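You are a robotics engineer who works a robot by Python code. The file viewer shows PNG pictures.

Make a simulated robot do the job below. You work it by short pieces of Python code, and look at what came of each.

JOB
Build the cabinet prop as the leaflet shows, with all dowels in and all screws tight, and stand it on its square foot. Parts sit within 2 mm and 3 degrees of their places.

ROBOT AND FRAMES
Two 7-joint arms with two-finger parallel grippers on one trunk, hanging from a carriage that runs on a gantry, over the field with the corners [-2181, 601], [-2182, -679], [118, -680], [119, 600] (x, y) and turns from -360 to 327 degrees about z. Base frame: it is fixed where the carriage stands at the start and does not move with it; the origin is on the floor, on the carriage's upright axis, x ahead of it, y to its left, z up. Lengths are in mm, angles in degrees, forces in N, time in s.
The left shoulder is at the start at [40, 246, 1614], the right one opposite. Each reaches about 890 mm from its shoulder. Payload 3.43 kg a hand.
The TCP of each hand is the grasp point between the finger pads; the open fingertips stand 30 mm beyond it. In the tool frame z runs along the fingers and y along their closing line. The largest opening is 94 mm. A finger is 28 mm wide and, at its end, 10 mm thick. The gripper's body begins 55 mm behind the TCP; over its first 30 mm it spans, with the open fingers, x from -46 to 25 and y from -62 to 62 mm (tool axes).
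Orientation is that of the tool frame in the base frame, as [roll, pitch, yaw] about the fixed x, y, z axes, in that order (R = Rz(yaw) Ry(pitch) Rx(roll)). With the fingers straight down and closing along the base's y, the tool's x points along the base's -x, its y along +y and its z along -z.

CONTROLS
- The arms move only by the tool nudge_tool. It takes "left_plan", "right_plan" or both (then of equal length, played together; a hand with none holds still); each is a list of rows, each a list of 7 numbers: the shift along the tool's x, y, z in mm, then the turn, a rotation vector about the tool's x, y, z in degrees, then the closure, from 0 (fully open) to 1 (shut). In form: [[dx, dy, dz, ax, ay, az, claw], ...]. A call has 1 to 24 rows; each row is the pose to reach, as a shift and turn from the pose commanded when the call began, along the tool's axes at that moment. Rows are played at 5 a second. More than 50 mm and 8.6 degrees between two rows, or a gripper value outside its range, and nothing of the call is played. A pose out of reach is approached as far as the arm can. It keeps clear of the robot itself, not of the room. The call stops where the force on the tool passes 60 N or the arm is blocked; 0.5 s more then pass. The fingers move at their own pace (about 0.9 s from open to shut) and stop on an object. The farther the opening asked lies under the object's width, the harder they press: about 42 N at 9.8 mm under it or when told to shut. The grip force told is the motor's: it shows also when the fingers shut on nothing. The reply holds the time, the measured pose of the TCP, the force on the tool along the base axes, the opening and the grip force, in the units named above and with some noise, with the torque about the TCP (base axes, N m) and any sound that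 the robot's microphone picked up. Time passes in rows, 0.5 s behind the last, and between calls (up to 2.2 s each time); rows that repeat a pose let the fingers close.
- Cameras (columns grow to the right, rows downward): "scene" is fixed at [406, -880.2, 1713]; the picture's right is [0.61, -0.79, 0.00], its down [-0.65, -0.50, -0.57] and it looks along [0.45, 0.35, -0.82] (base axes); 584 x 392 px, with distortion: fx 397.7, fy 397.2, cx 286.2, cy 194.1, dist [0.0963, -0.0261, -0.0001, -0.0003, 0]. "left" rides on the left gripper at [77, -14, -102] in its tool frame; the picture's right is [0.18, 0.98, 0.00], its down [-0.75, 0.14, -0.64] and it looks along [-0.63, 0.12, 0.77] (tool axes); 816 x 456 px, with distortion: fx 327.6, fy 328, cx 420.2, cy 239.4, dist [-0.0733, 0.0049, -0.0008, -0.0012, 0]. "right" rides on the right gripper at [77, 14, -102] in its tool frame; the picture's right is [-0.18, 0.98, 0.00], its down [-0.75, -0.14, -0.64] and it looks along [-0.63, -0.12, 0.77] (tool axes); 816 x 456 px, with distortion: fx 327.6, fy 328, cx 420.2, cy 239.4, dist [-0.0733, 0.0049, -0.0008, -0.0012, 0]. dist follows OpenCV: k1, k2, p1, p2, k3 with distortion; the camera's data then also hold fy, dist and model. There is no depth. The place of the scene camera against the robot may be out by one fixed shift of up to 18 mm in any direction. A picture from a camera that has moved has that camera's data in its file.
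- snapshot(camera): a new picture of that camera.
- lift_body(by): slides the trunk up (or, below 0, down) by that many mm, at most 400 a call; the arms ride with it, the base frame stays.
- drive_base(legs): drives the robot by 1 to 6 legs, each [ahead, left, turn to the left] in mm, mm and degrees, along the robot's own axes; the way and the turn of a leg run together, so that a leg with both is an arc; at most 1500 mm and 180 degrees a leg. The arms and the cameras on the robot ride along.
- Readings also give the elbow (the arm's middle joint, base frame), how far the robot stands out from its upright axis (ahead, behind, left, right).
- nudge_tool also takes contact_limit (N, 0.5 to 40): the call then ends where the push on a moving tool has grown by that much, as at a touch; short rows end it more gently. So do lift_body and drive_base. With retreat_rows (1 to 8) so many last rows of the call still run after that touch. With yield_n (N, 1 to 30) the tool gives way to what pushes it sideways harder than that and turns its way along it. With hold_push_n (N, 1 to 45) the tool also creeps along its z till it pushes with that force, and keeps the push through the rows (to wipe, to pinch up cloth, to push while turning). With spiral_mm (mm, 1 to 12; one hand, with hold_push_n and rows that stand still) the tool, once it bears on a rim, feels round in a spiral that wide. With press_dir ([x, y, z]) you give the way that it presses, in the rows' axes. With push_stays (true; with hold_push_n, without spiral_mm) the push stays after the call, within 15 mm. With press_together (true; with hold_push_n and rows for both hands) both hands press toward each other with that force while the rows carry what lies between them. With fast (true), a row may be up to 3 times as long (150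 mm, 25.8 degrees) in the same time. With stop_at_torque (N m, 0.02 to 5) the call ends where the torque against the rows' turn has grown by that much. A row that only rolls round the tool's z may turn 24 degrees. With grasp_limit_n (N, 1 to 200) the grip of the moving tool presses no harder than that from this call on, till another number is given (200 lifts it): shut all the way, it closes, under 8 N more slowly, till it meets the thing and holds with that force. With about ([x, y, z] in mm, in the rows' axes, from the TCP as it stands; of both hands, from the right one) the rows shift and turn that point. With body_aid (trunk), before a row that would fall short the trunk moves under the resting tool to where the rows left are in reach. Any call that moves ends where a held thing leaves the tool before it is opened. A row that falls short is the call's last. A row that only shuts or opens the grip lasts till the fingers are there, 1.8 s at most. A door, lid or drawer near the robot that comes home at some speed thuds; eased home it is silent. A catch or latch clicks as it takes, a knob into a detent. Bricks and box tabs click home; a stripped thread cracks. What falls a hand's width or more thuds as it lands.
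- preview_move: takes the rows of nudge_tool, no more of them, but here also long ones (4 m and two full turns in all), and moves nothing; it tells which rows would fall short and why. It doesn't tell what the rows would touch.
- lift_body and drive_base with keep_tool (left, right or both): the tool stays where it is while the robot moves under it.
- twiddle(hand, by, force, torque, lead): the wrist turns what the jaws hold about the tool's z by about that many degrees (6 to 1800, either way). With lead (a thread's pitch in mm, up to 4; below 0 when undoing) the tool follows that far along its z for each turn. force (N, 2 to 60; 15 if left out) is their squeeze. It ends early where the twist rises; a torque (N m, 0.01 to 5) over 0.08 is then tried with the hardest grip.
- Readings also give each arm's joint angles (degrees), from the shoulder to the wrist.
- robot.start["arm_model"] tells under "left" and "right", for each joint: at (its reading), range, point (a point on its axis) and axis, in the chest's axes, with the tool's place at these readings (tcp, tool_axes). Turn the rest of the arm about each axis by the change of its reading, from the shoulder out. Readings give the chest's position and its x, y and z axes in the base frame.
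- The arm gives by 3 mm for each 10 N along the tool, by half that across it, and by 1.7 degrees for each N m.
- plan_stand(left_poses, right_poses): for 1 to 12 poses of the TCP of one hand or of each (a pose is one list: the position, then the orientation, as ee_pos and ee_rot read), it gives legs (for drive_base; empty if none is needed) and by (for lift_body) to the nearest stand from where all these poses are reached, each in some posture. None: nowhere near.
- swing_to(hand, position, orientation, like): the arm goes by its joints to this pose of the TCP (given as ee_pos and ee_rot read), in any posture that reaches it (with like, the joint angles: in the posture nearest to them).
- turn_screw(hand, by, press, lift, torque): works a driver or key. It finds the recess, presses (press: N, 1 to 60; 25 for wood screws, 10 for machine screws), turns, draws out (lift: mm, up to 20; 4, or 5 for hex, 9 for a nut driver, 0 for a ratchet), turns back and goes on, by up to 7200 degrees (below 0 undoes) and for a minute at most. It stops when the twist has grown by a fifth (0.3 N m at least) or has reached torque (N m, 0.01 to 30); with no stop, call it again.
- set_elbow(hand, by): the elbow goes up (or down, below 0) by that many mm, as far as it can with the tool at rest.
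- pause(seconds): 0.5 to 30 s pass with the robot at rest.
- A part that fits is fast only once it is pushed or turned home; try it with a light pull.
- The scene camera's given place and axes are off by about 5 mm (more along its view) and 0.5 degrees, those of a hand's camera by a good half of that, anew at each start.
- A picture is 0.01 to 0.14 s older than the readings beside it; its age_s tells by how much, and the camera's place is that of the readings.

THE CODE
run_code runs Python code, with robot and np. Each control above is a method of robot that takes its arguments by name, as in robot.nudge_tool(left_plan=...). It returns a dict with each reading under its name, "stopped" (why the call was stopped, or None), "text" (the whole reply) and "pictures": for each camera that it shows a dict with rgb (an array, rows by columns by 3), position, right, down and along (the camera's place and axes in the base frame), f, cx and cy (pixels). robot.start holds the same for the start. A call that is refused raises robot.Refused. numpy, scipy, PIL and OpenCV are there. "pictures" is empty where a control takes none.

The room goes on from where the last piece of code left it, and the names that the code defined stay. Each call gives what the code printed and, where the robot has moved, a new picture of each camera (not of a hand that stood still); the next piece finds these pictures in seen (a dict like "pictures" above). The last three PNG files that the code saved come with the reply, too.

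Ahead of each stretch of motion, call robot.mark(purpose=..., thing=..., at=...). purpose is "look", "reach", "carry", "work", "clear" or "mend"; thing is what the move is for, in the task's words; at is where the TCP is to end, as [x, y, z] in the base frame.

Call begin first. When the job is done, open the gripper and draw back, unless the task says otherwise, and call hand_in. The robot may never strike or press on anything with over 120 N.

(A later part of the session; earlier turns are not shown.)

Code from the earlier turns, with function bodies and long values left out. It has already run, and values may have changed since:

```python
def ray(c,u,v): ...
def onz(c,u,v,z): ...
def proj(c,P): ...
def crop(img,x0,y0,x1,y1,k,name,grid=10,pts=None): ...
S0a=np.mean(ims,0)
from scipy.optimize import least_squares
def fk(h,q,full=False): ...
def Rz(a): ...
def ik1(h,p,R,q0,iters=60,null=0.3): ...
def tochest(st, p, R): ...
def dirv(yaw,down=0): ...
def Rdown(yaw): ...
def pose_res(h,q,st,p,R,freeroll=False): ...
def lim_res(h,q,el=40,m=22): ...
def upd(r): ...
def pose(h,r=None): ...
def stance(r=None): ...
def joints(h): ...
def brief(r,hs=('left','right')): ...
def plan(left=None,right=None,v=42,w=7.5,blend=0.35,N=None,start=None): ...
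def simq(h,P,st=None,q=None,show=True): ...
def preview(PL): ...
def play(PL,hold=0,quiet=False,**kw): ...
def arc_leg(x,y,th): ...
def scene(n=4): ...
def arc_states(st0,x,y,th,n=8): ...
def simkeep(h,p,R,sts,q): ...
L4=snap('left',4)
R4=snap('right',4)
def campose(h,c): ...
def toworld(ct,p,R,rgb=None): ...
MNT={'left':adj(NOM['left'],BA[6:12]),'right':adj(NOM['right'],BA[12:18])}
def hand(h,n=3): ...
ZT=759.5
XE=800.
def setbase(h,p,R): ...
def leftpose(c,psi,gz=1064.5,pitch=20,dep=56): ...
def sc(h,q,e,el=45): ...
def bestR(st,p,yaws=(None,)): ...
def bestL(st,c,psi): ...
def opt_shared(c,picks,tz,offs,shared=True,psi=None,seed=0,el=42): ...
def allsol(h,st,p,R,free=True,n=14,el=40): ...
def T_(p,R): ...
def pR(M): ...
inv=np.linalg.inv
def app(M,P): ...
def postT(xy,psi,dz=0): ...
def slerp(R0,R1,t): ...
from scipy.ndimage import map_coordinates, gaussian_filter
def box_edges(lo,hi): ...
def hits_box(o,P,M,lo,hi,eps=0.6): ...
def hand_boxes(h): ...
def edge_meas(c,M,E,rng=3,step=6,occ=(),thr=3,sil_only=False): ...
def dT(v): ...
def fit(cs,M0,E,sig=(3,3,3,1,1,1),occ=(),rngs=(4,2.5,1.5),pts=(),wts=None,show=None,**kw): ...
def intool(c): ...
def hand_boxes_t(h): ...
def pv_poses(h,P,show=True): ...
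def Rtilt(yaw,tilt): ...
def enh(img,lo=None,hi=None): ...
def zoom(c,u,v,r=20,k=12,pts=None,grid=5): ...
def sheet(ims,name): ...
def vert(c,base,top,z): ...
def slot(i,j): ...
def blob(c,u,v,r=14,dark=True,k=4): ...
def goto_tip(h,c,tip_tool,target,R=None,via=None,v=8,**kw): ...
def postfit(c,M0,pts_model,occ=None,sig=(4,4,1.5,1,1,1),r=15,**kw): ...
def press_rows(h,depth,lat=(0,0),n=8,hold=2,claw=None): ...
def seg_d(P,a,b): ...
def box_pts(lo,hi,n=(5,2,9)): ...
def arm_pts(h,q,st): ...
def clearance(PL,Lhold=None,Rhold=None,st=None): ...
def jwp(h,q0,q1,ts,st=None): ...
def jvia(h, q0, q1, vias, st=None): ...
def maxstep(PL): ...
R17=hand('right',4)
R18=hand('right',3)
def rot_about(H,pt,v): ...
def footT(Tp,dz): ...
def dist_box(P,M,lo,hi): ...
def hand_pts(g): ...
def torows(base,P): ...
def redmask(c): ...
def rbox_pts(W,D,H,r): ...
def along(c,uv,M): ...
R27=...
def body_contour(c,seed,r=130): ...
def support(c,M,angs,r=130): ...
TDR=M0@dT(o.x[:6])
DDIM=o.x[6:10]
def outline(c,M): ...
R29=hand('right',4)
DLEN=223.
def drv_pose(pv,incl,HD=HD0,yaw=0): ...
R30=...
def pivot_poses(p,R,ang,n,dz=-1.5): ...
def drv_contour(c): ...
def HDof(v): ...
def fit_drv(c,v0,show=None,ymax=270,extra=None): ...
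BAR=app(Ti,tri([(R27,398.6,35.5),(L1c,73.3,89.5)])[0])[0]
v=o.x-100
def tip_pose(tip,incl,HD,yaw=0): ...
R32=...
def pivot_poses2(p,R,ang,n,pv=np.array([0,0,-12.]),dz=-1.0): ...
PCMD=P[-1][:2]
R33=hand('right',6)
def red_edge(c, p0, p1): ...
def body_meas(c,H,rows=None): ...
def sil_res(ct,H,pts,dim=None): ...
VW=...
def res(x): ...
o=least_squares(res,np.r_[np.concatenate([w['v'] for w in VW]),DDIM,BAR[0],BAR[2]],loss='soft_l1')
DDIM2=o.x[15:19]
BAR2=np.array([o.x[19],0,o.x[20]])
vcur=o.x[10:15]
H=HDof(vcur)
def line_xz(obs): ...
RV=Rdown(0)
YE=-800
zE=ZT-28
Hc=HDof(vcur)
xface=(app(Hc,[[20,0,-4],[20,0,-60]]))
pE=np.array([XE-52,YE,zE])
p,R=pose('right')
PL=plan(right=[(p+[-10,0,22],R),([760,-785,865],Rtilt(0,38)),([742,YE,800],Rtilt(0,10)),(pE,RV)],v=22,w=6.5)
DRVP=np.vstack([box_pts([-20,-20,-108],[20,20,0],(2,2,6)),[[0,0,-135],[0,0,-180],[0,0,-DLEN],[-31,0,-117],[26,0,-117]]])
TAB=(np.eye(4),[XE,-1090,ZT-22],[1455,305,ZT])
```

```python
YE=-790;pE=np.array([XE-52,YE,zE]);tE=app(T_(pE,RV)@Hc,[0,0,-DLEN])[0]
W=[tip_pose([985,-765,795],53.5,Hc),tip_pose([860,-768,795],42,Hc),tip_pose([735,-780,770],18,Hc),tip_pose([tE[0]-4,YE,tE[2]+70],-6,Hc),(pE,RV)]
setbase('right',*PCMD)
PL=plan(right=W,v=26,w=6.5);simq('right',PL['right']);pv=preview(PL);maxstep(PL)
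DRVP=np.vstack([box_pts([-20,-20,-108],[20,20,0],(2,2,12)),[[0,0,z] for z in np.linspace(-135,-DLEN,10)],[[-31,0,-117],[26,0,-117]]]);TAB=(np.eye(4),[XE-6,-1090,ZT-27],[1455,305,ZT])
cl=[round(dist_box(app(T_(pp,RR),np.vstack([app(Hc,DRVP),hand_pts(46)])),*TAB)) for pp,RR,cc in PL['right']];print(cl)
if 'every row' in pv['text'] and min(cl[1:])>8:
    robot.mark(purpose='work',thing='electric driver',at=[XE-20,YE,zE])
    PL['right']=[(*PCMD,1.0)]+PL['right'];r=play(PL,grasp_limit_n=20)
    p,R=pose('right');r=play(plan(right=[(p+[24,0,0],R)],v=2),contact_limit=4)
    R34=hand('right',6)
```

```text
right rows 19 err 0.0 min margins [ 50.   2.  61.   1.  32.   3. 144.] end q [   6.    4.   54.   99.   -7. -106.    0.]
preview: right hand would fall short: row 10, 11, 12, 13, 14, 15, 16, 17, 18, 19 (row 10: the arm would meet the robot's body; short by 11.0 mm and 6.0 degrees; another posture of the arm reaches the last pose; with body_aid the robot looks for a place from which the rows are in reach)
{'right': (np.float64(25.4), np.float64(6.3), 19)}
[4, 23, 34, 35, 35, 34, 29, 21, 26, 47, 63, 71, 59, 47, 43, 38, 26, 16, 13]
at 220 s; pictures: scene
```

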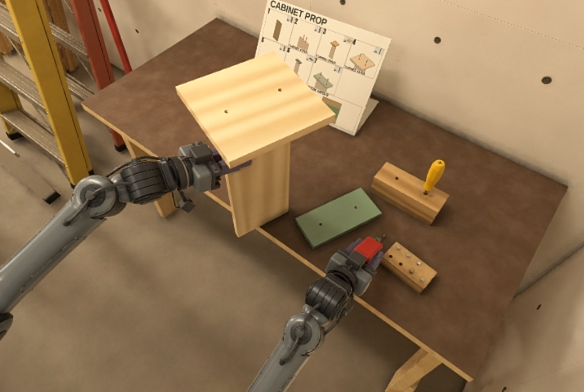

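```python
def opt_stance(lp,targets,free=True,z0=1500,th0=15,y0=-480,el=42,xmax=115,jm=22):
    def res(v):
        st=(xmax,v[0],v[1],v[2]);Q=v[3:].reshape(-1,7);e=[[np.clip(-676-v[0],0,None)*3,np.clip(v[2]-1620,0,None)*3]]
        if lp is not None: e+=[3*pose_res('left',Q[0],st,*lp),lim_res('left',Q[0],el,jm),[0.15*(Q[0,2]+45)]]
        for i,(p,R) in enumerate(targets): e+=[3*pose_res('right',Q[1+i],st,np.array(p,float),R,free),lim_res('right',Q[1+i],el,jm),[0.05*Q[1+i,2],0.001*Q[1+i,6]]]
        return np.concatenate(e)
    o=least_squares(res,np.r_[y0,th0,z0,[42,-5,-45,40,-10,15,20],[70,0,0,40,0,-100,0]*len(targets)],max_nfev=80);Q=o.x[3:].reshape(-1,7)
    print('cost',round(o.cost),'stance',np.round([xmax,*o.x[:3]]),'L',Q[0].round(),'R',Q[1:].round().tolist());return (xmax,*o.x[:3]),Q
cP=np.array([819,-473,0.])
for pitch,gz in((12.5,1068),(25,1068)):
    lp=leftpose(cP,-20,gz,pitch,54);print('pitch',pitch)
    for u in(58,-58): opt_stance(lp,[(cP+dirv(-20)*u+[0,0,z],Rdown(0)) for z in(1412,1368)])
    opt_stance(lp,[(slot(1,0)+[0,0,z],Rdown(0)) for z in(178,222)],z0=1300,th0=35,y0=-670)
```

```text
pitch 12.5
cost 448 stance [ 115. -510.   18. 1532.] L [ 36.  -7. -63.  39.  12.   5.  34.] R [[79.0, -2.0, -0.0, 32.0, -0.0, -111.0, 0.0], [74.0, -2.0, -1.0, 34.0, -0.0, -109.0, 0.0]]
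cost 690 stance [ 115. -636.   16. 1566.] L [ 34.   2. -47.  37.  -1.  16.  25.] R [[71.0, -19.0, -9.0, 40.0, 7.0, -112.0, 1.0], [67.0, -19.0, -9.0, 41.0, 4.0, -109.0, 1.0]]
cost 42 stance [ 115. -676.   39. 1346.] L [ 55.  -4. -68.  54. -11.  -1.  47.] R [[48.0, 29.0, 24.0, 40.0, 0.0, -94.0, 0.0], [51.0, 29.0, 17.0, 42.0, 25.0, -99.0, -0.0]]
pitch 25
cost 376 stance [ 115. -503.   17. 1555.] L [ 40.  -6. -70.  39.   6.  -8.  43.] R [[77.0, -2.0, -1.0, 34.0, -0.0, -110.0, 0.0], [72.0, -2.0, -1.0, 35.0, -0.0, -107.0, 0.0]]
cost 613 stance [ 115. -610.   13. 1603.] L [ 35.   2. -50.  37.  -3.   3.  28.] R [[67.0, -20.0, -12.0, 42.0, 10.0, -110.0, 1.0], [63.0, -19.0, -9.0, 41.0, -2.0, -106.0, 1.0]]
cost 46 stance [ 115. -676.   38. 1343.] L [ 61.  -4. -69.  54. -24. -10.  54.] R [[48.0, 28.0, 23.0, 40.0, 0.0, -94.0, 0.0], [51.0, 29.0, 16.0, 42.0, 24.0, -99.0, -0.0]]
at 220 s; pictures: none, as the robot has not moved
```

```python
robot.mark(purpose='work',thing='electric driver',at=[XE-20,YE,zE])
setbase('right',*PCMD)
PL=plan(right=[tip_pose([985,-765,790],53.5,Hc)],v=12);PL['right']=[(*PCMD,1.0)]+PL['right'];r=play(PL,grasp_limit_n=20)
r=upd(robot.lift_body(by=160,keep_tool='both'));brief(r)
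r=upd(robot.drive_base(legs=[arc_leg(114,-674,38)],keep_tool='both'));brief(r)
W=[tip_pose([860,-768,795],42,Hc),tip_pose([735,-780,770],18,Hc),tip_pose([tE[0]-4,YE,tE[2]+70],-6,Hc),(pE,RV)]
PL=plan(right=W,v=26,w=6.5);simq('right',PL['right']);pv=preview(PL);maxstep(PL)
cl=[round(dist_box(app(T_(pp,RR),np.vstack([app(Hc,DRVP),hand_pts(46)])),*TAB)) for pp,RR,cc in PL['right']];print(cl)
```

```text
t 221.6 stopped: None | stance [ 113.2 -620.8   47.3 1182.8]
  right [841.9, -765.7, 886.1] [179.7, 65.6, 179.8] F [-0.4, 0.6, -3.6] T [-0.02, 0.05, 0.05] gap 46.4 grip 20.3 q [-4.0, -1.7, 47.6, 118.5, -2.1, -48.9, 3.2]
  >> right joints allow a turn about the tool's z of: [50.0, -250.0]
  >> stops so far: 1, the hardest at 80 N
t 222.8 stopped: None | stance [ 112.1 -621.5   47.3 1210. ]
  left [767.4, -455.9, 1068.5] [-179.0, 77.5, 161.0] F [-0.1, 0.5, -6.1] T [0.11, -0.2, 0.02] gap 22.4 grip 41.3 q [53.4, -23.0, -45.4, 55.8, -26.7, -19.5, 30.8]
  right [842.0, -764.9, 886.1] [179.7, 65.6, 179.8] F [-0.3, -0.5, -2.9] T [0.01, 0.05, 0.01] gap 46.4 grip 20.6 q [-4.9, -3.0, 47.4, 115.6, -1.7, -44.4, 2.6]
  >> left hand out of reach, approached as far as the arm can: row 1
  >> stops so far: 1, the hardest at 80 N
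t 225.1 stopped: None | stance [ 113.4 -671.7   37.9 1209.7]
  left [766.3, -454.6, 1069.1] [-178.5, 77.4, 161.6] F [-2.2, -1.2, -5.6] T [-0.18, -0.07, -0.05] gap 22.4 grip 42.1 q [50.8, -9.0, -37.9, 67.5, -31.4, -23.2, 33.7]
  right [840.4, -763.2, 886.5] [179.6, 65.8, 179.9] F [0.1, 0.2, -2.4] T [0.0, 0.04, -0.03] gap 46.4 grip 20.5 q [3.5, -6.0, 27.2, 109.7, 17.1, -42.1, -13.5]
  >> stops so far: 1, the hardest at 80 N
right rows 18 err 0.0 min margins [ 53.  23. 122.   9.  21.   7. 148.] end q [   9.    8.   25.   90.   19. -101.   -6.]
preview: every row is in reach
{'right': (np.float64(24.6), np.float64(6.2), 18)}
[30, 31, 32, 33, 32, 26, 19, 32, 52, 64, 71, 57, 47, 43, 37, 26, 16, 13]
at 225 s; pictures: scene, right
```

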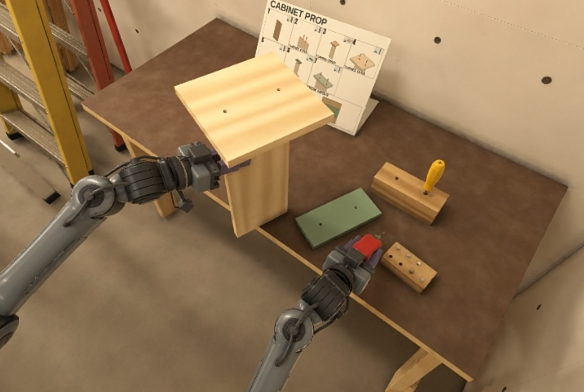

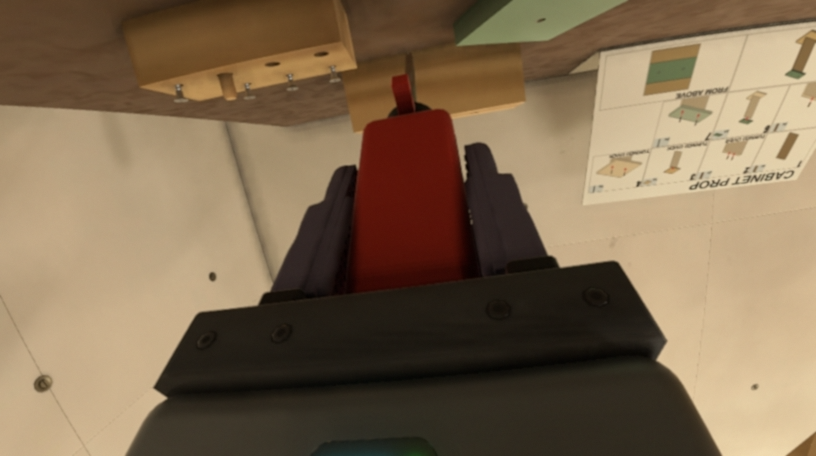

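```python
r=upd(robot.lift_body(by=135,keep_tool='both'));brief(r)
PL=plan(right=W,v=26,w=6.5);simq('right',PL['right']);pv=preview(PL)
cl=[round(dist_box(app(T_(pp,RR),np.vstack([app(Hc,DRVP),hand_pts(46)])),*TAB)) for pp,RR,cc in PL['right']];print(cl)
if 'every row' in pv['text'] and min(cl)>8:
    r=play(PL)
    p,R=pose('right');r=play(plan(right=[(p+[24,0,0],R)],v=2.5),contact_limit=4)
    R34=hand('right',6)
```

```text
t 227.7 stopped: None | stance [ 114.  -672.4   37.9 1344.8]
  left [766.7, -454.1, 1069.2] [-178.4, 77.8, 161.7] F [-0.8, -0.4, -4.1] T [-0.08, -0.4, 0.0] gap 22.4 grip 41.9 q [44.0, -9.3, -42.8, 55.1, -22.8, -8.2, 23.6]
  right [843.0, -762.6, 887.3] [179.6, 65.8, 179.8] F [0.2, 1.0, -3.4] T [-0.01, 0.0, -0.01] gap 46.4 grip 19.9 q [1.4, -6.1, 29.8, 89.9, 10.3, -21.4, -5.9]
  >> stops so far: 1, the hardest at 80 N
right rows 18 err 0.0 min margins [ 48.  22. 116.  22.  54.  30. 162.] end q [ 13.   4.  31.  65.  16. -78. -10.]
preview: every row is in reach
[31, 32, 33, 34, 32, 27, 20, 30, 51, 64, 71, 57, 47, 43, 37, 26, 16, 13]
t 232.0 stopped: None | stance [ 114.  -672.5   37.9 1345.1]
  right [746.3, -790.8, 729.5] [-179.8, 0.2, -179.9] F [0.0, 0.2, -3.1] T [0.02, 0.03, 0.01] gap 46.4 grip 19.7 q [15.5, 2.5, 33.0, 63.7, 27.9, -76.3, -22.0]
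  >> right joints allow a turn about the tool's z of: [300.0, -330.0]
  >> stops so far: 1, the hardest at 80 N
t 234.7 stopped: stopped in row 11 (right hand): the force on the tool changed by as much as was asked; the commanded pose now lies on the row's line, as far along as the tool got | stance [ 113.7 -672.5   37.9 1345.1]
  right [764.7, -789.4, 729.8] [-179.8, 0.2, -179.9] F [-0.9, 0.4, -3.6] T [0.02, -0.02, -0.01] gap 46.4 grip 20.6 q [18.5, 4.3, 33.5, 59.0, 26.7, -75.0, -21.3]
  >> right joints allow a turn about the tool's z of: [300.0, -330.0]
  >> stops so far: 1, the hardest at 80 N
  >> stopped in row 11 (right hand): the force on the tool changed by as much as was asked; the commanded pose now lies on the row's line, as far along as the tool got
at 235 s; pictures: scene, right
```

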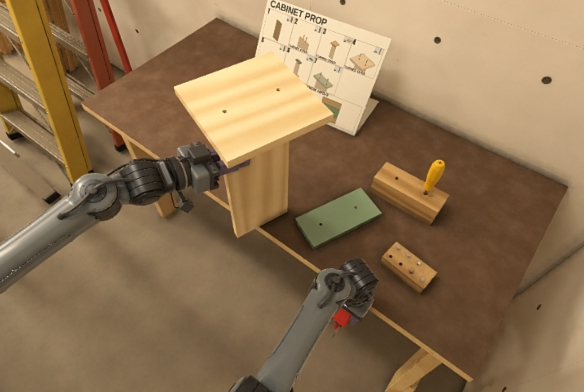

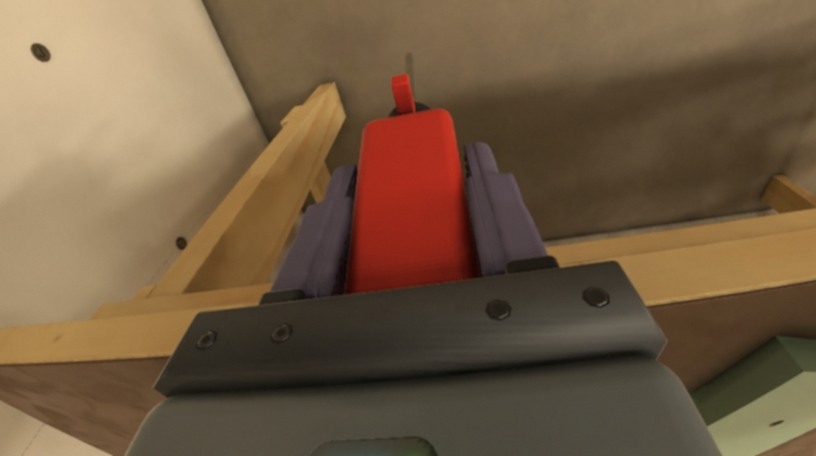

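```python
print('edge',onz(R34,60,362,ZT),onz(R34,750,292,ZT))
p,R=pose('right');r=play(plan(right=[(p+[15,0,0],R)],v=2.2),hold=2);PCMD=(p+[15,0,0],R)
R35=hand('right',6);c=intool(R35)
sheet([zoom(R35,412,110,45,7,grid=10,pts=proj(c,[[0,0,170]]))],'a.png')
```

```text
edge [ 797.43 -978.01  759.5 ] [ 797.38 -668.38  759.5 ]
t 237.0 stopped: None | stance [ 111.4 -672.1   37.9 1345.7]
  right [767.4, -790.0, 727.7] [-179.9, 0.7, -180.0] F [-23.7, -1.0, 4.3] T [0.0, -1.03, 0.02] gap 46.3 grip 21.0 q [19.6, 4.8, 34.1, 57.3, 26.0, -73.7, -21.0]
  >> right joints allow a turn about the tool's z of: [300.0, -330.0]
  >> stops so far: 1, the hardest at 80 N
at 237 s; pictures: scene, left, a.png
```

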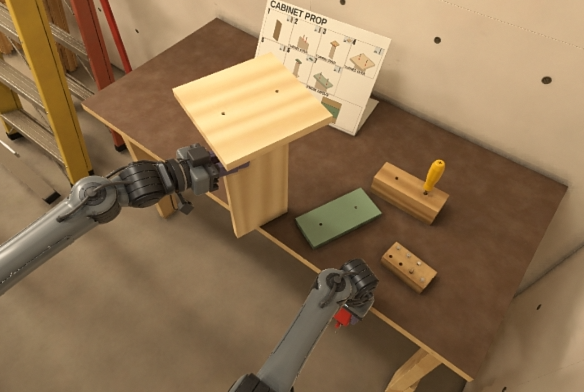

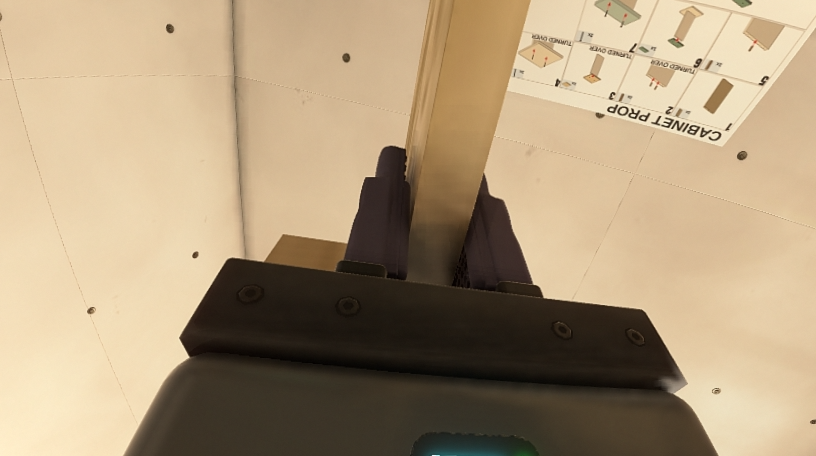

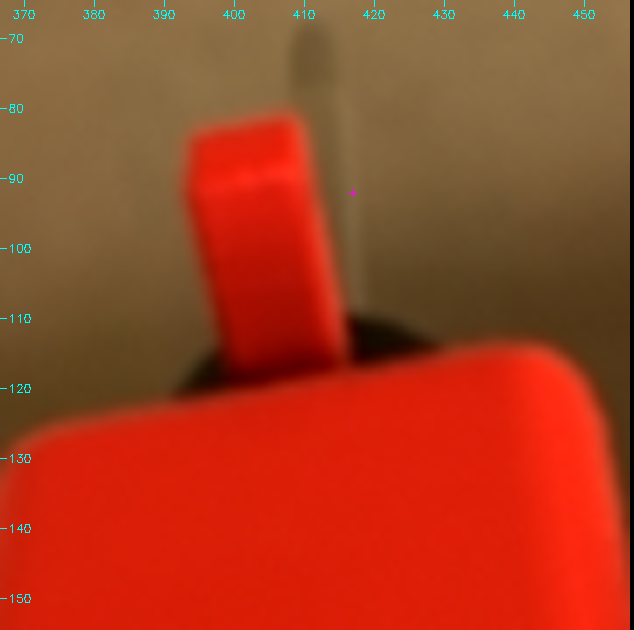

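```python
setbase('right',*PCMD);p,R=PCMD
P=[(p,R,1.0)]*3+[(p+[d,0,0],R,1.0) for d in(1,2,3,3,3)]
r=play({'right':P},grasp_limit_n=8);PCMD=P[-1][:2]
R36=hand('right',6);c=intool(R36)
sheet([zoom(R36,412,110,45,7,grid=10,pts=proj(c,[[0,0,170]]))],'a.png')
```

```text
t 238.7 stopped: None | stance [ 113.5 -672.1   37.9 1345.7]
  right [774.0, -789.8, 725.6] [179.9, 0.0, -180.0] F [-12.7, -0.6, -2.3] T [-0.02, -0.43, -0.05] gap 46.3 grip 8.0 q [21.2, 5.9, 34.3, 54.1, 25.3, -73.2, -20.6]
  >> right joints allow a turn about the tool's z of: [300.0, -330.0]
  >> stops so far: 1, the hardest at 80 N
at 239 s; pictures: scene, right, a.png
```

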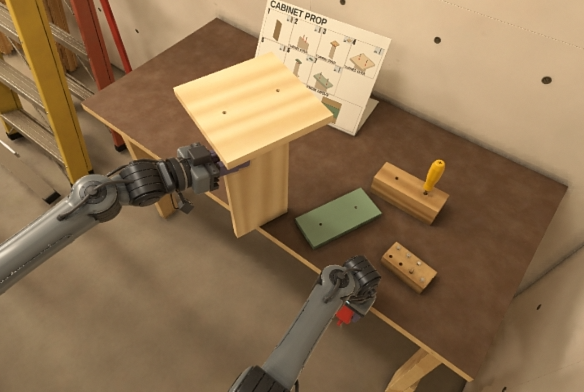

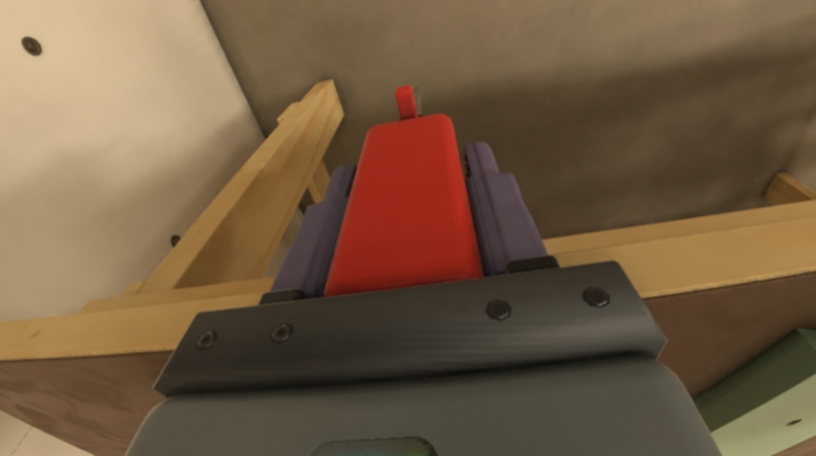

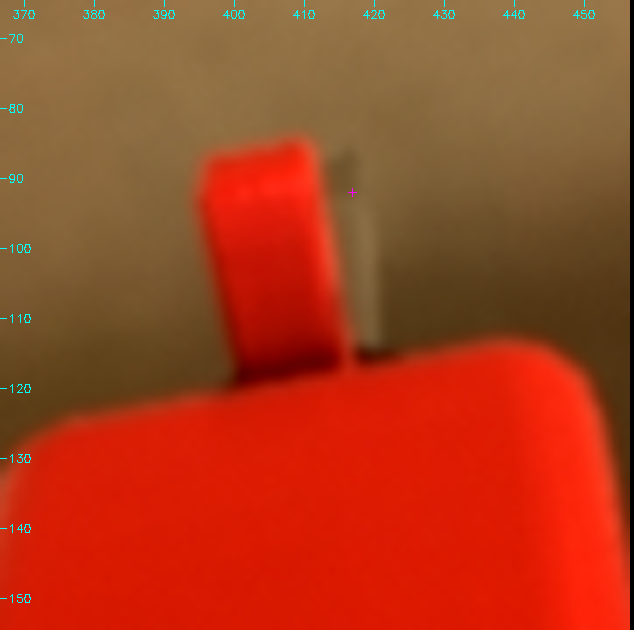

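```python
setbase('right',*PCMD);p,R=PCMD
P=[(p+[d,0,d*.3],R,1.0) for d in(1,2,3,4,4,4)]
r=play({'right':P});PCMD=P[-1][:2]
R37=hand('right',6);c=intool(R37)
sheet([zoom(R37,412,110,45,7,grid=10,pts=proj(c,[[0,0,170]]))],'a.png')
```

```text
t 240.0 stopped: None | stance [ 113.3 -672.2   37.9 1345.7]
  right [778.2, -790.0, 727.5] [179.8, 0.0, -180.0] F [-12.3, -0.9, -5.3] T [0.04, -0.38, -0.04] gap 46.3 grip 8.1 q [21.9, 6.3, 34.4, 53.2, 25.1, -73.1, -20.5]
  >> right joints allow a turn about the tool's z of: [300.0, -330.0]
  >> stops so far: 1, the hardest at 80 N
at 240 s; pictures: scene, right, a.png
```

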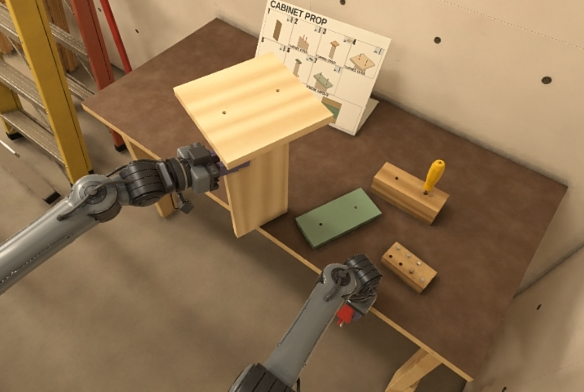

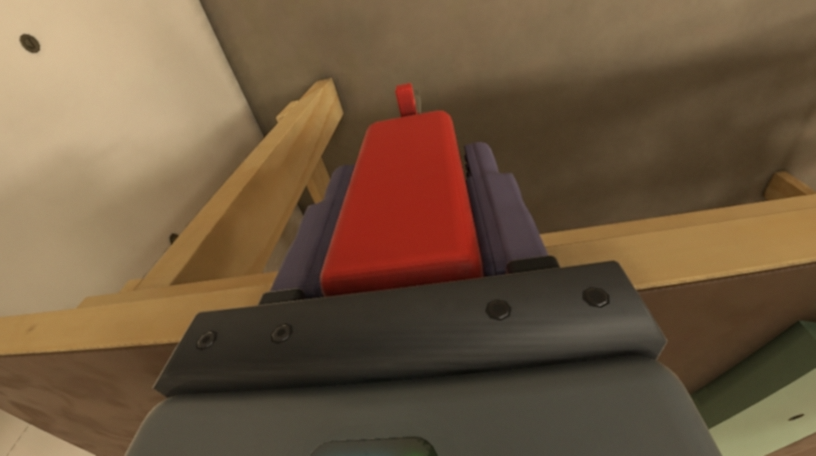

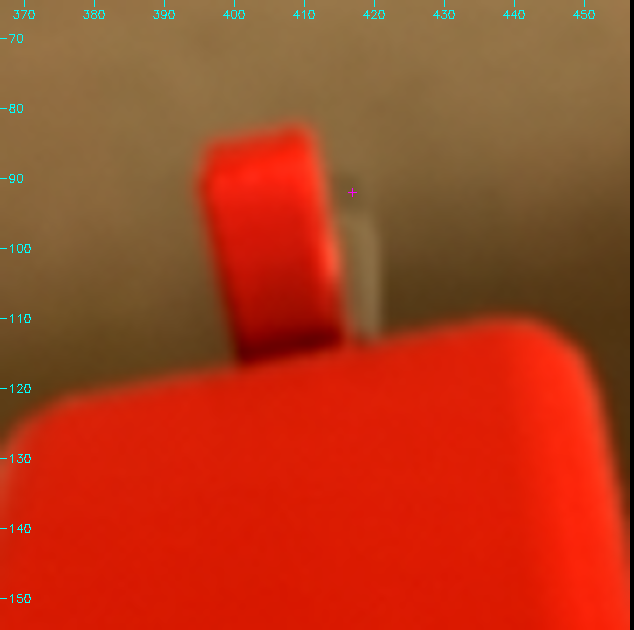

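```python
def drv_fit(c,v0,top=True,tip=None,bar=None):
    ct=intool(c);H=HDof(v0);pts=[]
    for y in(-14,-10,10,14):
        p=proj(ct,app(H,[-18.5,y,-106.5]))[0];pts.append(red_edge(c,p+[1,7],p-[1,7]))
    for z in(-100,-94,-88,-82):
        for sy in(-1,1):
            p=proj(ct,app(H,[-17,sy*20.5,z]))[0];pts.append(red_edge(c,p-[sy*7,0],p+[sy*7,0]))
    for z in(-50,-35,-20,-10):
        p=proj(ct,app(H,[-18,-20.5,z]))[0];pts.append(red_edge(c,p+[9,0],p-[9,0]))
    def res(v):
        H=HDof(v);e=list(sil_res(ct,H,pts,DDIM2))
        if bar: e+=list(2*(proj(ct,app(H,BAR2))[0]-bar))
        if tip: e+=list(1.5*(proj(ct,app(H,[0,0,-DLEN+.5]))[0]-tip))
        return np.r_[e,v[1]/.3,v[4]/.3]
    o=least_squares(res,v0,loss='soft_l1',f_scale=.5);H=HDof(o.x);print('v',o.x,'sd',np.sqrt(np.diag(inv(o.jac.T@o.jac))),'res',o.fun.round(1),'\ntop',H[:3,3],'tip',app(H,[0,0,-DLEN])[0]);return o.x,H
v,H=drv_fit(R37,[0,0,6,0,0.],bar=(403.3,87),tip=(415.5,88.5))
c=intool(R37);sheet([zoom(R37,405,270,90,4,grid=20,pts=proj(c,app(H,[[-18.8,y,-1.2] for y in(-15,0,15)]+[[-18.8,y,-1.2+4] for y in(-15,15)])))],'a.png')
```

```text
v [ 0.94 -0.05  5.5   0.08  0.09] sd [0.43 0.23 1.56 0.26 0.18] res [ 0.3  0.2 -0.1  0.3 -0.1 -0.6  0.3  0.2 -0.4  0.2 -0.1  0.1  0.   0.4  0.3 -0.1 -0.3 -2.5  1.   0.3 -0.2  0.3] 
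top [  0.89   0.01 -47.5 ] tip [  1.19  -0.33 175.5 ]
at 240 s; pictures: a.png
```

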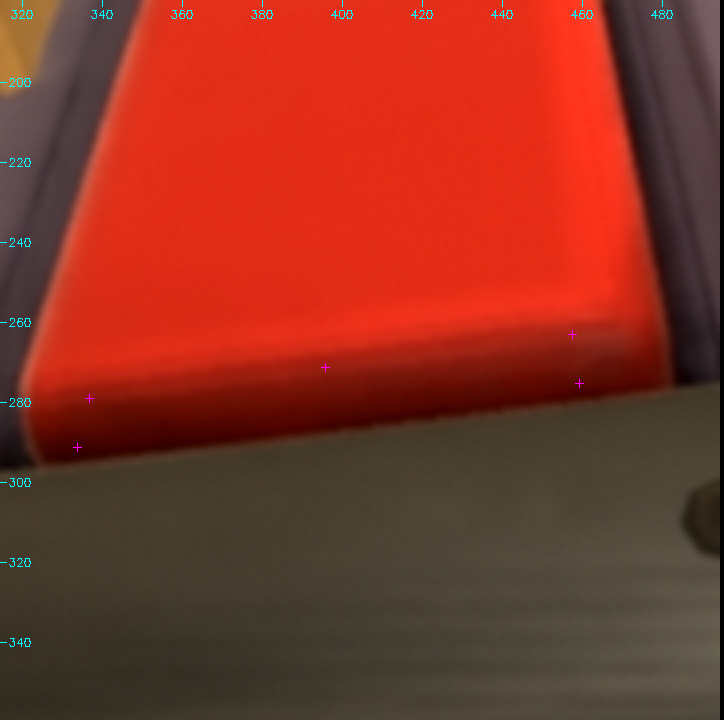

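```python
HD=H.copy();TIPD=app(HD,[0,0,-DLEN])[0]
SC=[slot(1,0),slot(1,1),slot(1,2),slot(0,3)];SC=[s_+[0,0,9.4] for s_ in SC]
RS_=Rdown(-40);pT=SC[0]+[0,0,30]-RS_@TIPD
setbase('right',*PCMD);p,R=PCMD
robot.mark(purpose='reach',thing='screw',at=list(pT-[0,0,30]))
PL=plan(right=[([752,YE,735],R),([755,-800,860],Rdown(-25)),([770,-805,985],Rtilt(-40,3)),([880,-812,1015],RS_),(pT,RS_)],v=34,w=7,blend=.3)
PL['right']=[(p,R,1.0)]*3+PL['right'];simq('right',PL['right']);pv=preview(PL);maxstep(PL)
cl=[round(dist_box(app(T_(pp,RR),np.vstack([app(HD,DRVP),hand_pts(46)])),*TAB)) for pp,RR,cc in PL['right']];print(cl)
```

```text
right rows 19 err 5.1 min margins [ 75.  27. 113.  40.  37.   1. 127.] end q [ 50.  29.  22.  42.  -2. -98.  44.]
preview: right hand would fall short: row 18, 19 (row 18: joint 3 at its end (1 is at the shoulder); short by 4.0 mm and 0.0 degrees; another posture of the arm reaches the last pose; with body_aid the robot looks for a place from which the rows are in reach)
{'right': (np.float64(32.9), np.float64(6.6), 19)}
[0, 0, 0, 0, 19, 20, 16, 18, 38, 32, 27, 38, 56, 65, 74, 79, 78, 76, 76]
at 240 s; pictures: scene
```

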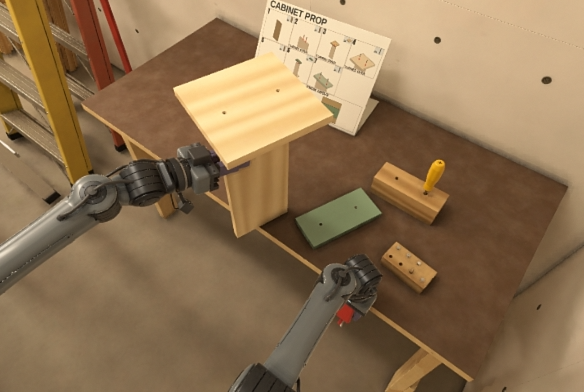

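```python
def jpath(h,items,st=None):
    # items: (position, j3, j5, j6, j7); shoulder and elbow solve the position
    st=st or stance();Q=Rz(st[2]);o=np.array([st[0],st[1],st[3]]);out=[];q=joints(h).copy()
    for p,j3,j5,j6,j7 in items:
        q=q.copy();q[[2,4,5,6]]=j3,j5,j6,j7
        def f(x):
            qq=q.copy();qq[[0,1,3]]=x;return np.r_[Q@fk(h,qq)[0]+o-np.array(p),0.01*(x-q[[0,1,3]])]
        q[[0,1,3]]=least_squares(f,q[[0,1,3]]).x;pp,R=fk(h,q);out.append((Q@pp+o,Q@R));print(q.round(),(Q@R)[:,2].round(2))
    return out
for z,x in((800,750),(880,752),(975,775),(1012,880)):
    print(ik1('right',*tochest(stance(),np.array([x,-800,z*1.]),Rdown(-20)),[20,20,30,70,0,-90,20],null=0.0)[0].round())
J=jpath('right',[([750,-793,770],36,16,-80,-6),([752,-800,870],38,2,-96,15),([775,-805,985],36,0,-108,40),([880,-812,1015],30,0,-104,46)])
PL=plan(right=[([754,YE,735],R)]+J+[(pT,RS_)],v=34,w=7,blend=.3)
PL['right']=[(p,R,1.0)]*3+PL['right'];simq('right',PL['right']);pv=preview(PL);maxstep(PL)
cl=[round(dist_box(app(T_(pp,RR),np.vstack([app(HD,DRVP),hand_pts(46)])),*TAB)) for pp,RR,cc in PL['right']];print(cl)
```

```text
[  9.   6.  32.  80.   2. -90.  23.]
[  10.    7.   31.   91.    3. -103.   23.]
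[  16.   10.   31.   97.    1. -114.   25.]
[  34.   21.   27.   72.    2. -111.   23.]
[ 11.   0.  36.  77.  16. -80.  -6.] [ 0.09  0.06 -0.99]
[  9.   1.  38.  94.   2. -96.  15.] [ 0.1   0.09 -0.99]
[  13.    5.   36.  105.    0. -108.   40.] [ 0.18  0.07 -0.98]
[  27.   18.   30.   83.    0. -104.   46.] [ 0.19  0.   -0.98]
right rows 19 err 0.0 min margins [ 75.  23. 111.  38.  43.   6. 143.] end q [ 52.  28.  18.  40.  16. -97.  29.]
preview: every row is in reach
{'right': (np.float64(33.4), np.float64(6.9), 19)}
[0, 0, 0, 0, 20, 20, 13, 13, 29, 18, 6, 30, 56, 67, 76, 81, 78, 76, 76]
at 240 s; pictures: scene
```

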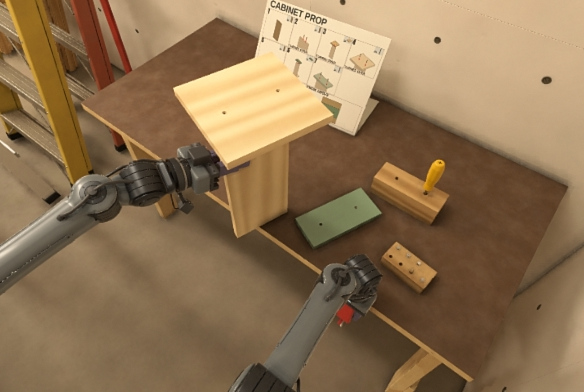

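```python
J=jpath('right',[([742,-793,770],36,16,-80,-6),([735,-800,870],38,2,-97,18),([755,-805,985],36,0,-109,42),([880,-812,1015],30,0,-105,46)])
PL=plan(right=[([750,YE,735],R)]+J+[(pT,RS_)],v=34,w=7,blend=.3)
PL['right']=[(p,R,1.0)]*3+PL['right'];pv=preview(PL)
cl=[round(dist_box(app(T_(pp,RR),np.vstack([app(HD,DRVP),hand_pts(46)])),*TAB)) for pp,RR,cc in PL['right']];print(cl)
if 'every row' in pv['text'] and min(cl[5:])>12:
    r=play(PL,hold=1,grasp_limit_n=200);R38=hand('right',8)
    v,H=drv_fit(R38,v,bar=(403.3,87),tip=(415.5,88.5))
    sheet([zoom(R38,412,80,60,6,grid=10,pts=proj(R38,SC+[slot(0,0),slot(0,1)]))],'a.png')
```

```text
[  9.  -1.  36.  79.  16. -80.  -6.] [ 0.1   0.06 -0.99]
[  7.  -1.  38.  97.   2. -97.  18.] [ 0.09  0.09 -0.99]
[  11.    4.   36.  109.    0. -109.   42.] [ 0.18  0.07 -0.98]
[  28.   18.   30.   82.    0. -105.   46.] [ 0.17  0.   -0.99]
preview: every row is in reach
[0, 0, 0, 0, 21, 27, 24, 25, 39, 40, 28, 27, 48, 62, 70, 77, 80, 78, 76, 76]
t 244.6 stopped: None | stance [ 113.5 -672.6   37.9 1345.9]
  right [956.8, -818.1, 1011.7] [179.9, -0.1, 139.7] F [0.7, 0.3, -3.2] T [-0.03, 0.02, -0.01] gap 46.3 grip 40.3 q [53.1, 28.4, 16.5, 38.1, 24.8, -96.7, 21.2]
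  >> right joints allow a turn about the tool's z of: [170.0, -260.0]
  >> stops so far: 1, the hardest at 80 N
v [ 0.55 -0.28  6.26  0.06  0.05] sd [0.53 0.31 1.69 0.41 0.23] res [-0.1  0.1  0.   0.3 -0.4 -0.9 -0.1  0.   0.1  0.  -0.3 -0.   0.3 -0.   0.5  0.1 -0.5 -1.5  0.9  0.7 -0.9  0.2] 
top [  0.51  -0.25 -46.74] tip [  0.75  -0.43 176.26]
at 245 s; pictures: scene, right, a.png
```

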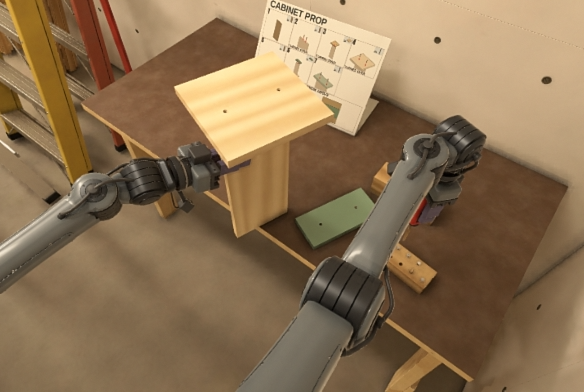

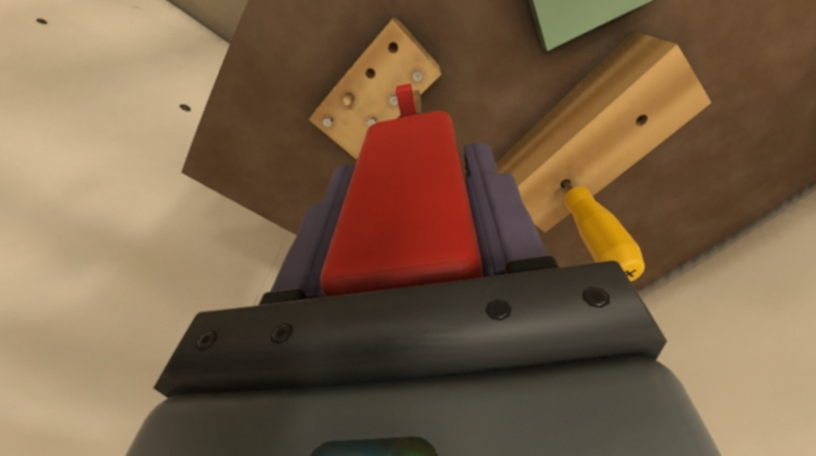

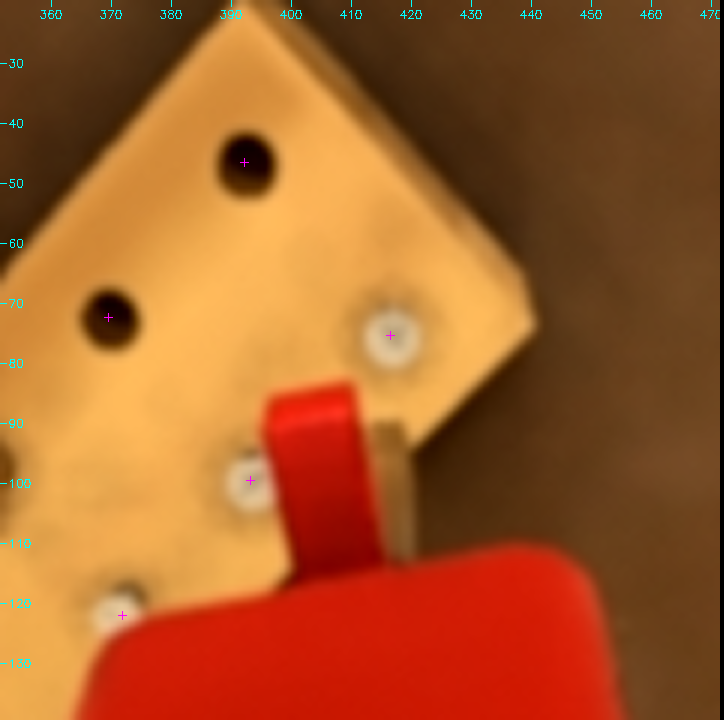

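```python
HD=H.copy();TIPD=np.array([-0.4,-0.3,176.])
hd=onz(R38,417,76,SC[0][2]);print(hd,SC[0])
r=goto_tip('right',R38,TIPD,hd+[0,0,5],R=RS_,via=np.array([0,0,8.]),hold=1)
robot.mark(purpose='work',thing='screw',at=list(hd+[0,0,176+20]))
r=upd(robot.turn_screw(hand='right',by=360,press=6,lift=20));brief(r)
R39=hand('right',6);S=scene()
sheet([zoom(R39,412,85,35,8,grid=10),zoom(S,400,243,22,12)],'a.png')
```

```text
[ 955.79 -815.26  805.1 ] [ 955.1  -815.02  805.1 ]
t 246.2 stopped: None | stance [ 113.3 -672.6   37.9 1345.8]
  right [954.0, -814.0, 983.9] [180.0, -0.4, 140.3] F [0.1, 0.6, -2.9] T [0.0, 0.03, -0.01] gap 46.3 grip 39.7 q [52.8, 27.4, 18.3, 34.8, 23.7, -92.7, 21.4]
  >> right joints allow a turn about the tool's z of: [170.0, -250.0]
  >> stops so far: 1, the hardest at 80 N
t 283.6 stopped: None | stance [ 113.4 -672.5   37.9 1345.8]
  left [764.8, -455.2, 1069.5] [-178.4, 77.8, 161.9] F [-0.8, 0.0, -6.7] T [-0.03, -0.19, 0.0] gap 22.4 grip 42.1 q [43.9, -9.2, -42.7, 55.3, -22.8, -8.5, 23.6]
  right [954.8, -814.6, 991.7] [-179.3, 0.2, 74.2] F [-0.3, 0.4, -3.0] T [0.01, 0.05, -0.01] gap 46.3 grip 40.0 q [65.3, 27.6, 17.0, 16.5, 45.1, -83.5, 67.0]
  >> stops so far: 1, the hardest at 80 N
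  >> turned: 0.0
at 284 s; pictures: scene, right, a.png
```

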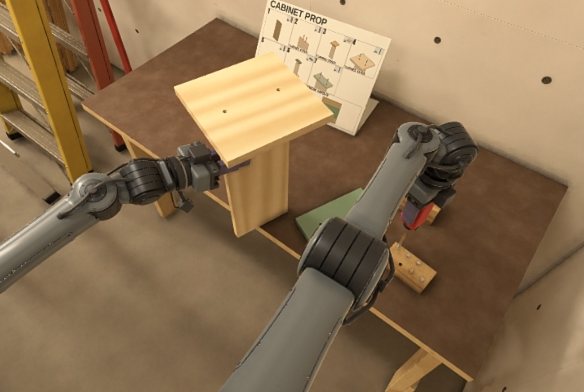

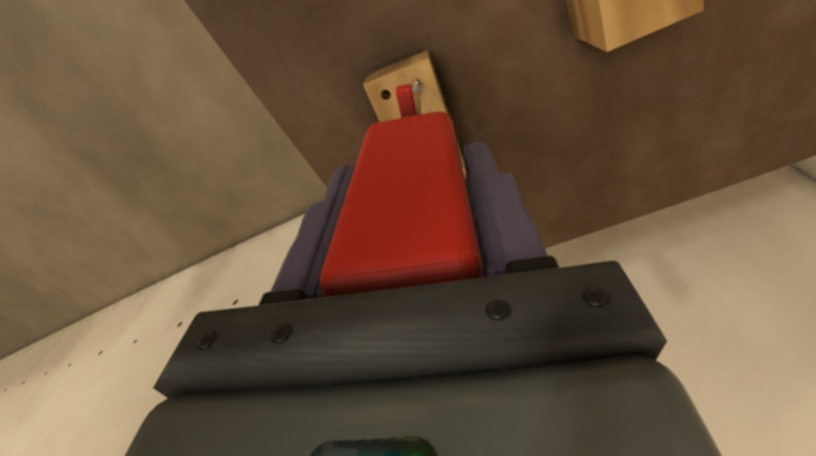

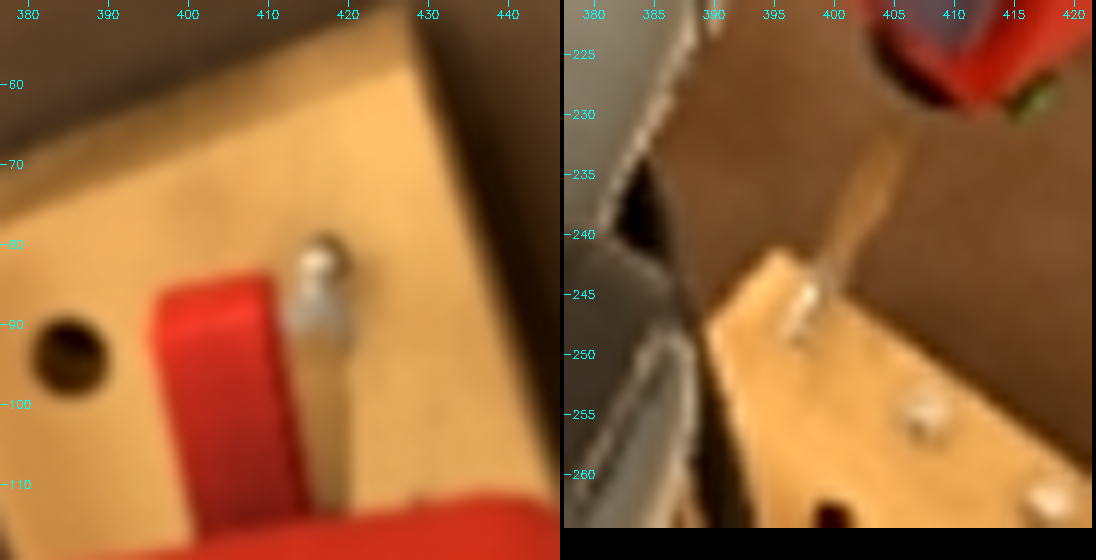

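```python
robot.mark(purpose='carry',thing='screw',at=[873,-493,1420])
r=upd(robot.lift_body(by=75,keep_tool='left'));brief(r)
R40=hand('right',6);S=scene(6);Th=T_(R40['tp'],R40['tR'])
pp=proj(S,app(Th,[TIPD,TIPD+[0,0,27],TIPD+[0,0,37]]));pr_=proj(R40,app(Th,[TIPD,TIPD+[0,0,27],TIPD+[0,0,37]]));print(pp,pr_)
sheet([zoom(R40,412,80,25,11,grid=10,pts=pr_),zoom(S,*pp[1],16,16,pts=pp)],'a.png')
```

```text
t 285.5 stopped: None | stance [ 113.8 -671.8   37.9 1421.1]
  left [765.7, -454.7, 1070.7] [-178.4, 78.3, 161.7] F [-0.4, -0.4, -2.7] T [-0.13, -0.47, -0.06] gap 22.4 grip 41.8 q [44.0, -12.4, -44.8, 40.1, -19.4, 4.0, 18.7]
  right [953.4, -813.3, 1065.1] [-179.3, 0.2, 74.2] F [-0.8, 0.3, -2.9] T [-0.02, -0.01, 0.0] gap 46.3 grip 41.0 q [65.3, 27.5, 17.0, 16.7, 46.0, -83.7, 66.3]
  >> stops so far: 1, the hardest at 80 N
[[405.78 230.71]
 [402.91 236.35]
 [401.87 238.38]] [[416.56  90.33]
 [416.77  81.56]
 [416.83  78.64]]
at 286 s; pictures: scene, right, a.png
```

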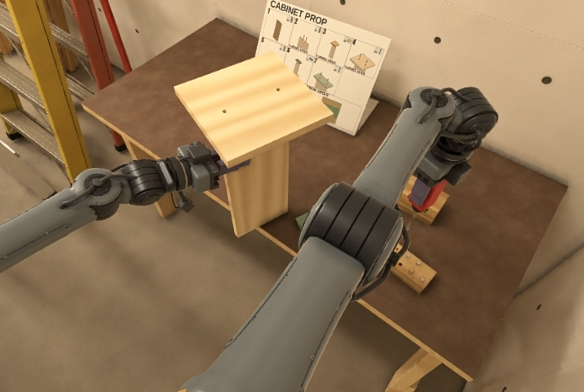

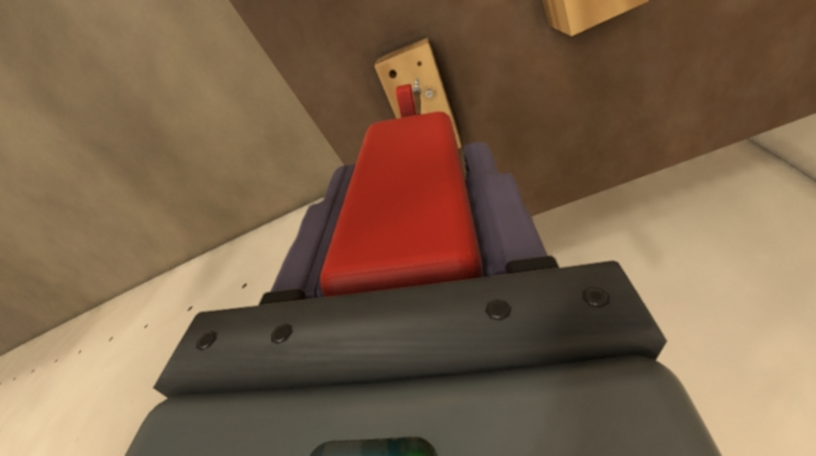

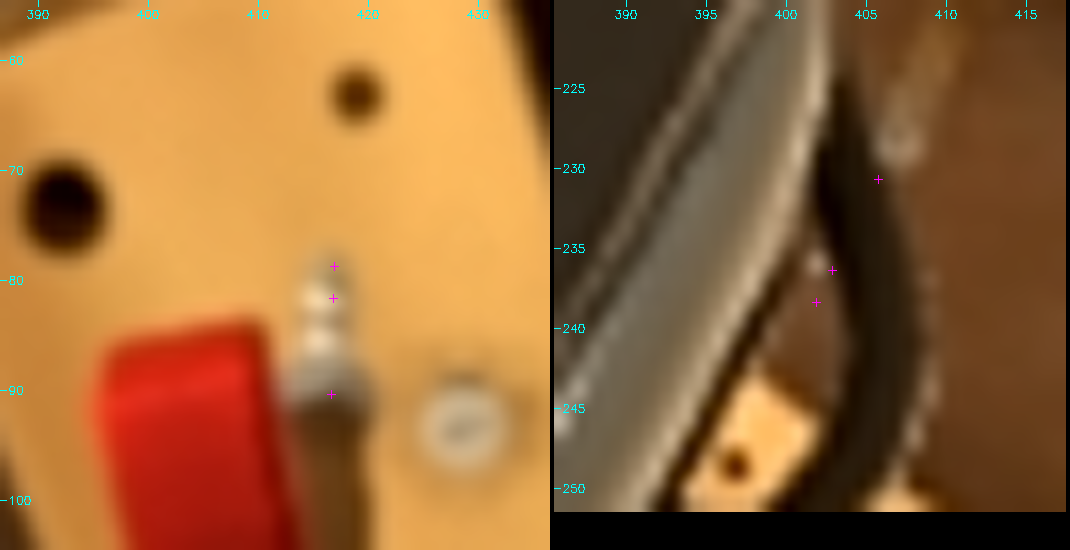

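```python
TSCR=np.array([-0.3,-0.6,214.])
lp=pose('left');cP=np.array([817.5,-472,0.])
stA,Q=opt_stance(lp,[(cP+dirv(-19)*58+[0,0,z],Rdown(0)) for z in(1424,1372)],el=36)
stN,Qn=opt_stance(lp,[(cP-dirv(-19)*58+[0,0,z],Rdown(0)) for z in(1424,1372)],el=36)
q=simkeep('left',*lp,arc_states(stance(),113,*stA[1:3])+[(113,*stA[1:3],z) for z in np.linspace(1421,stA[3],4)],joints('left'))
```

```text
cost 325 stance [ 115. -518.   18. 1548.] L [ 35.  -8. -63.  35.  13.   9.  35.] R [[81.0, -4.0, -0.0, 28.0, -1.0, -109.0, 0.0], [75.0, -3.0, -1.0, 31.0, -1.0, -106.0, 0.0]]
cost 619 stance [ 115. -676.   20. 1559.] L [ 38.   2. -51.  33.  -2.  20.  29.] R [[77.0, -20.0, -3.0, 33.0, -4.0, -110.0, 0.0], [72.0, -19.0, -1.0, 33.0, -15.0, -107.0, 0.0]]
keep left err 0.0 min margins [102.  14.  79.  31.  68. 101. 131.] end q [ 37.  -8. -68.  33.  16.   9.  41.] max x 113
at 286 s; pictures: none, as the robot has not moved
```

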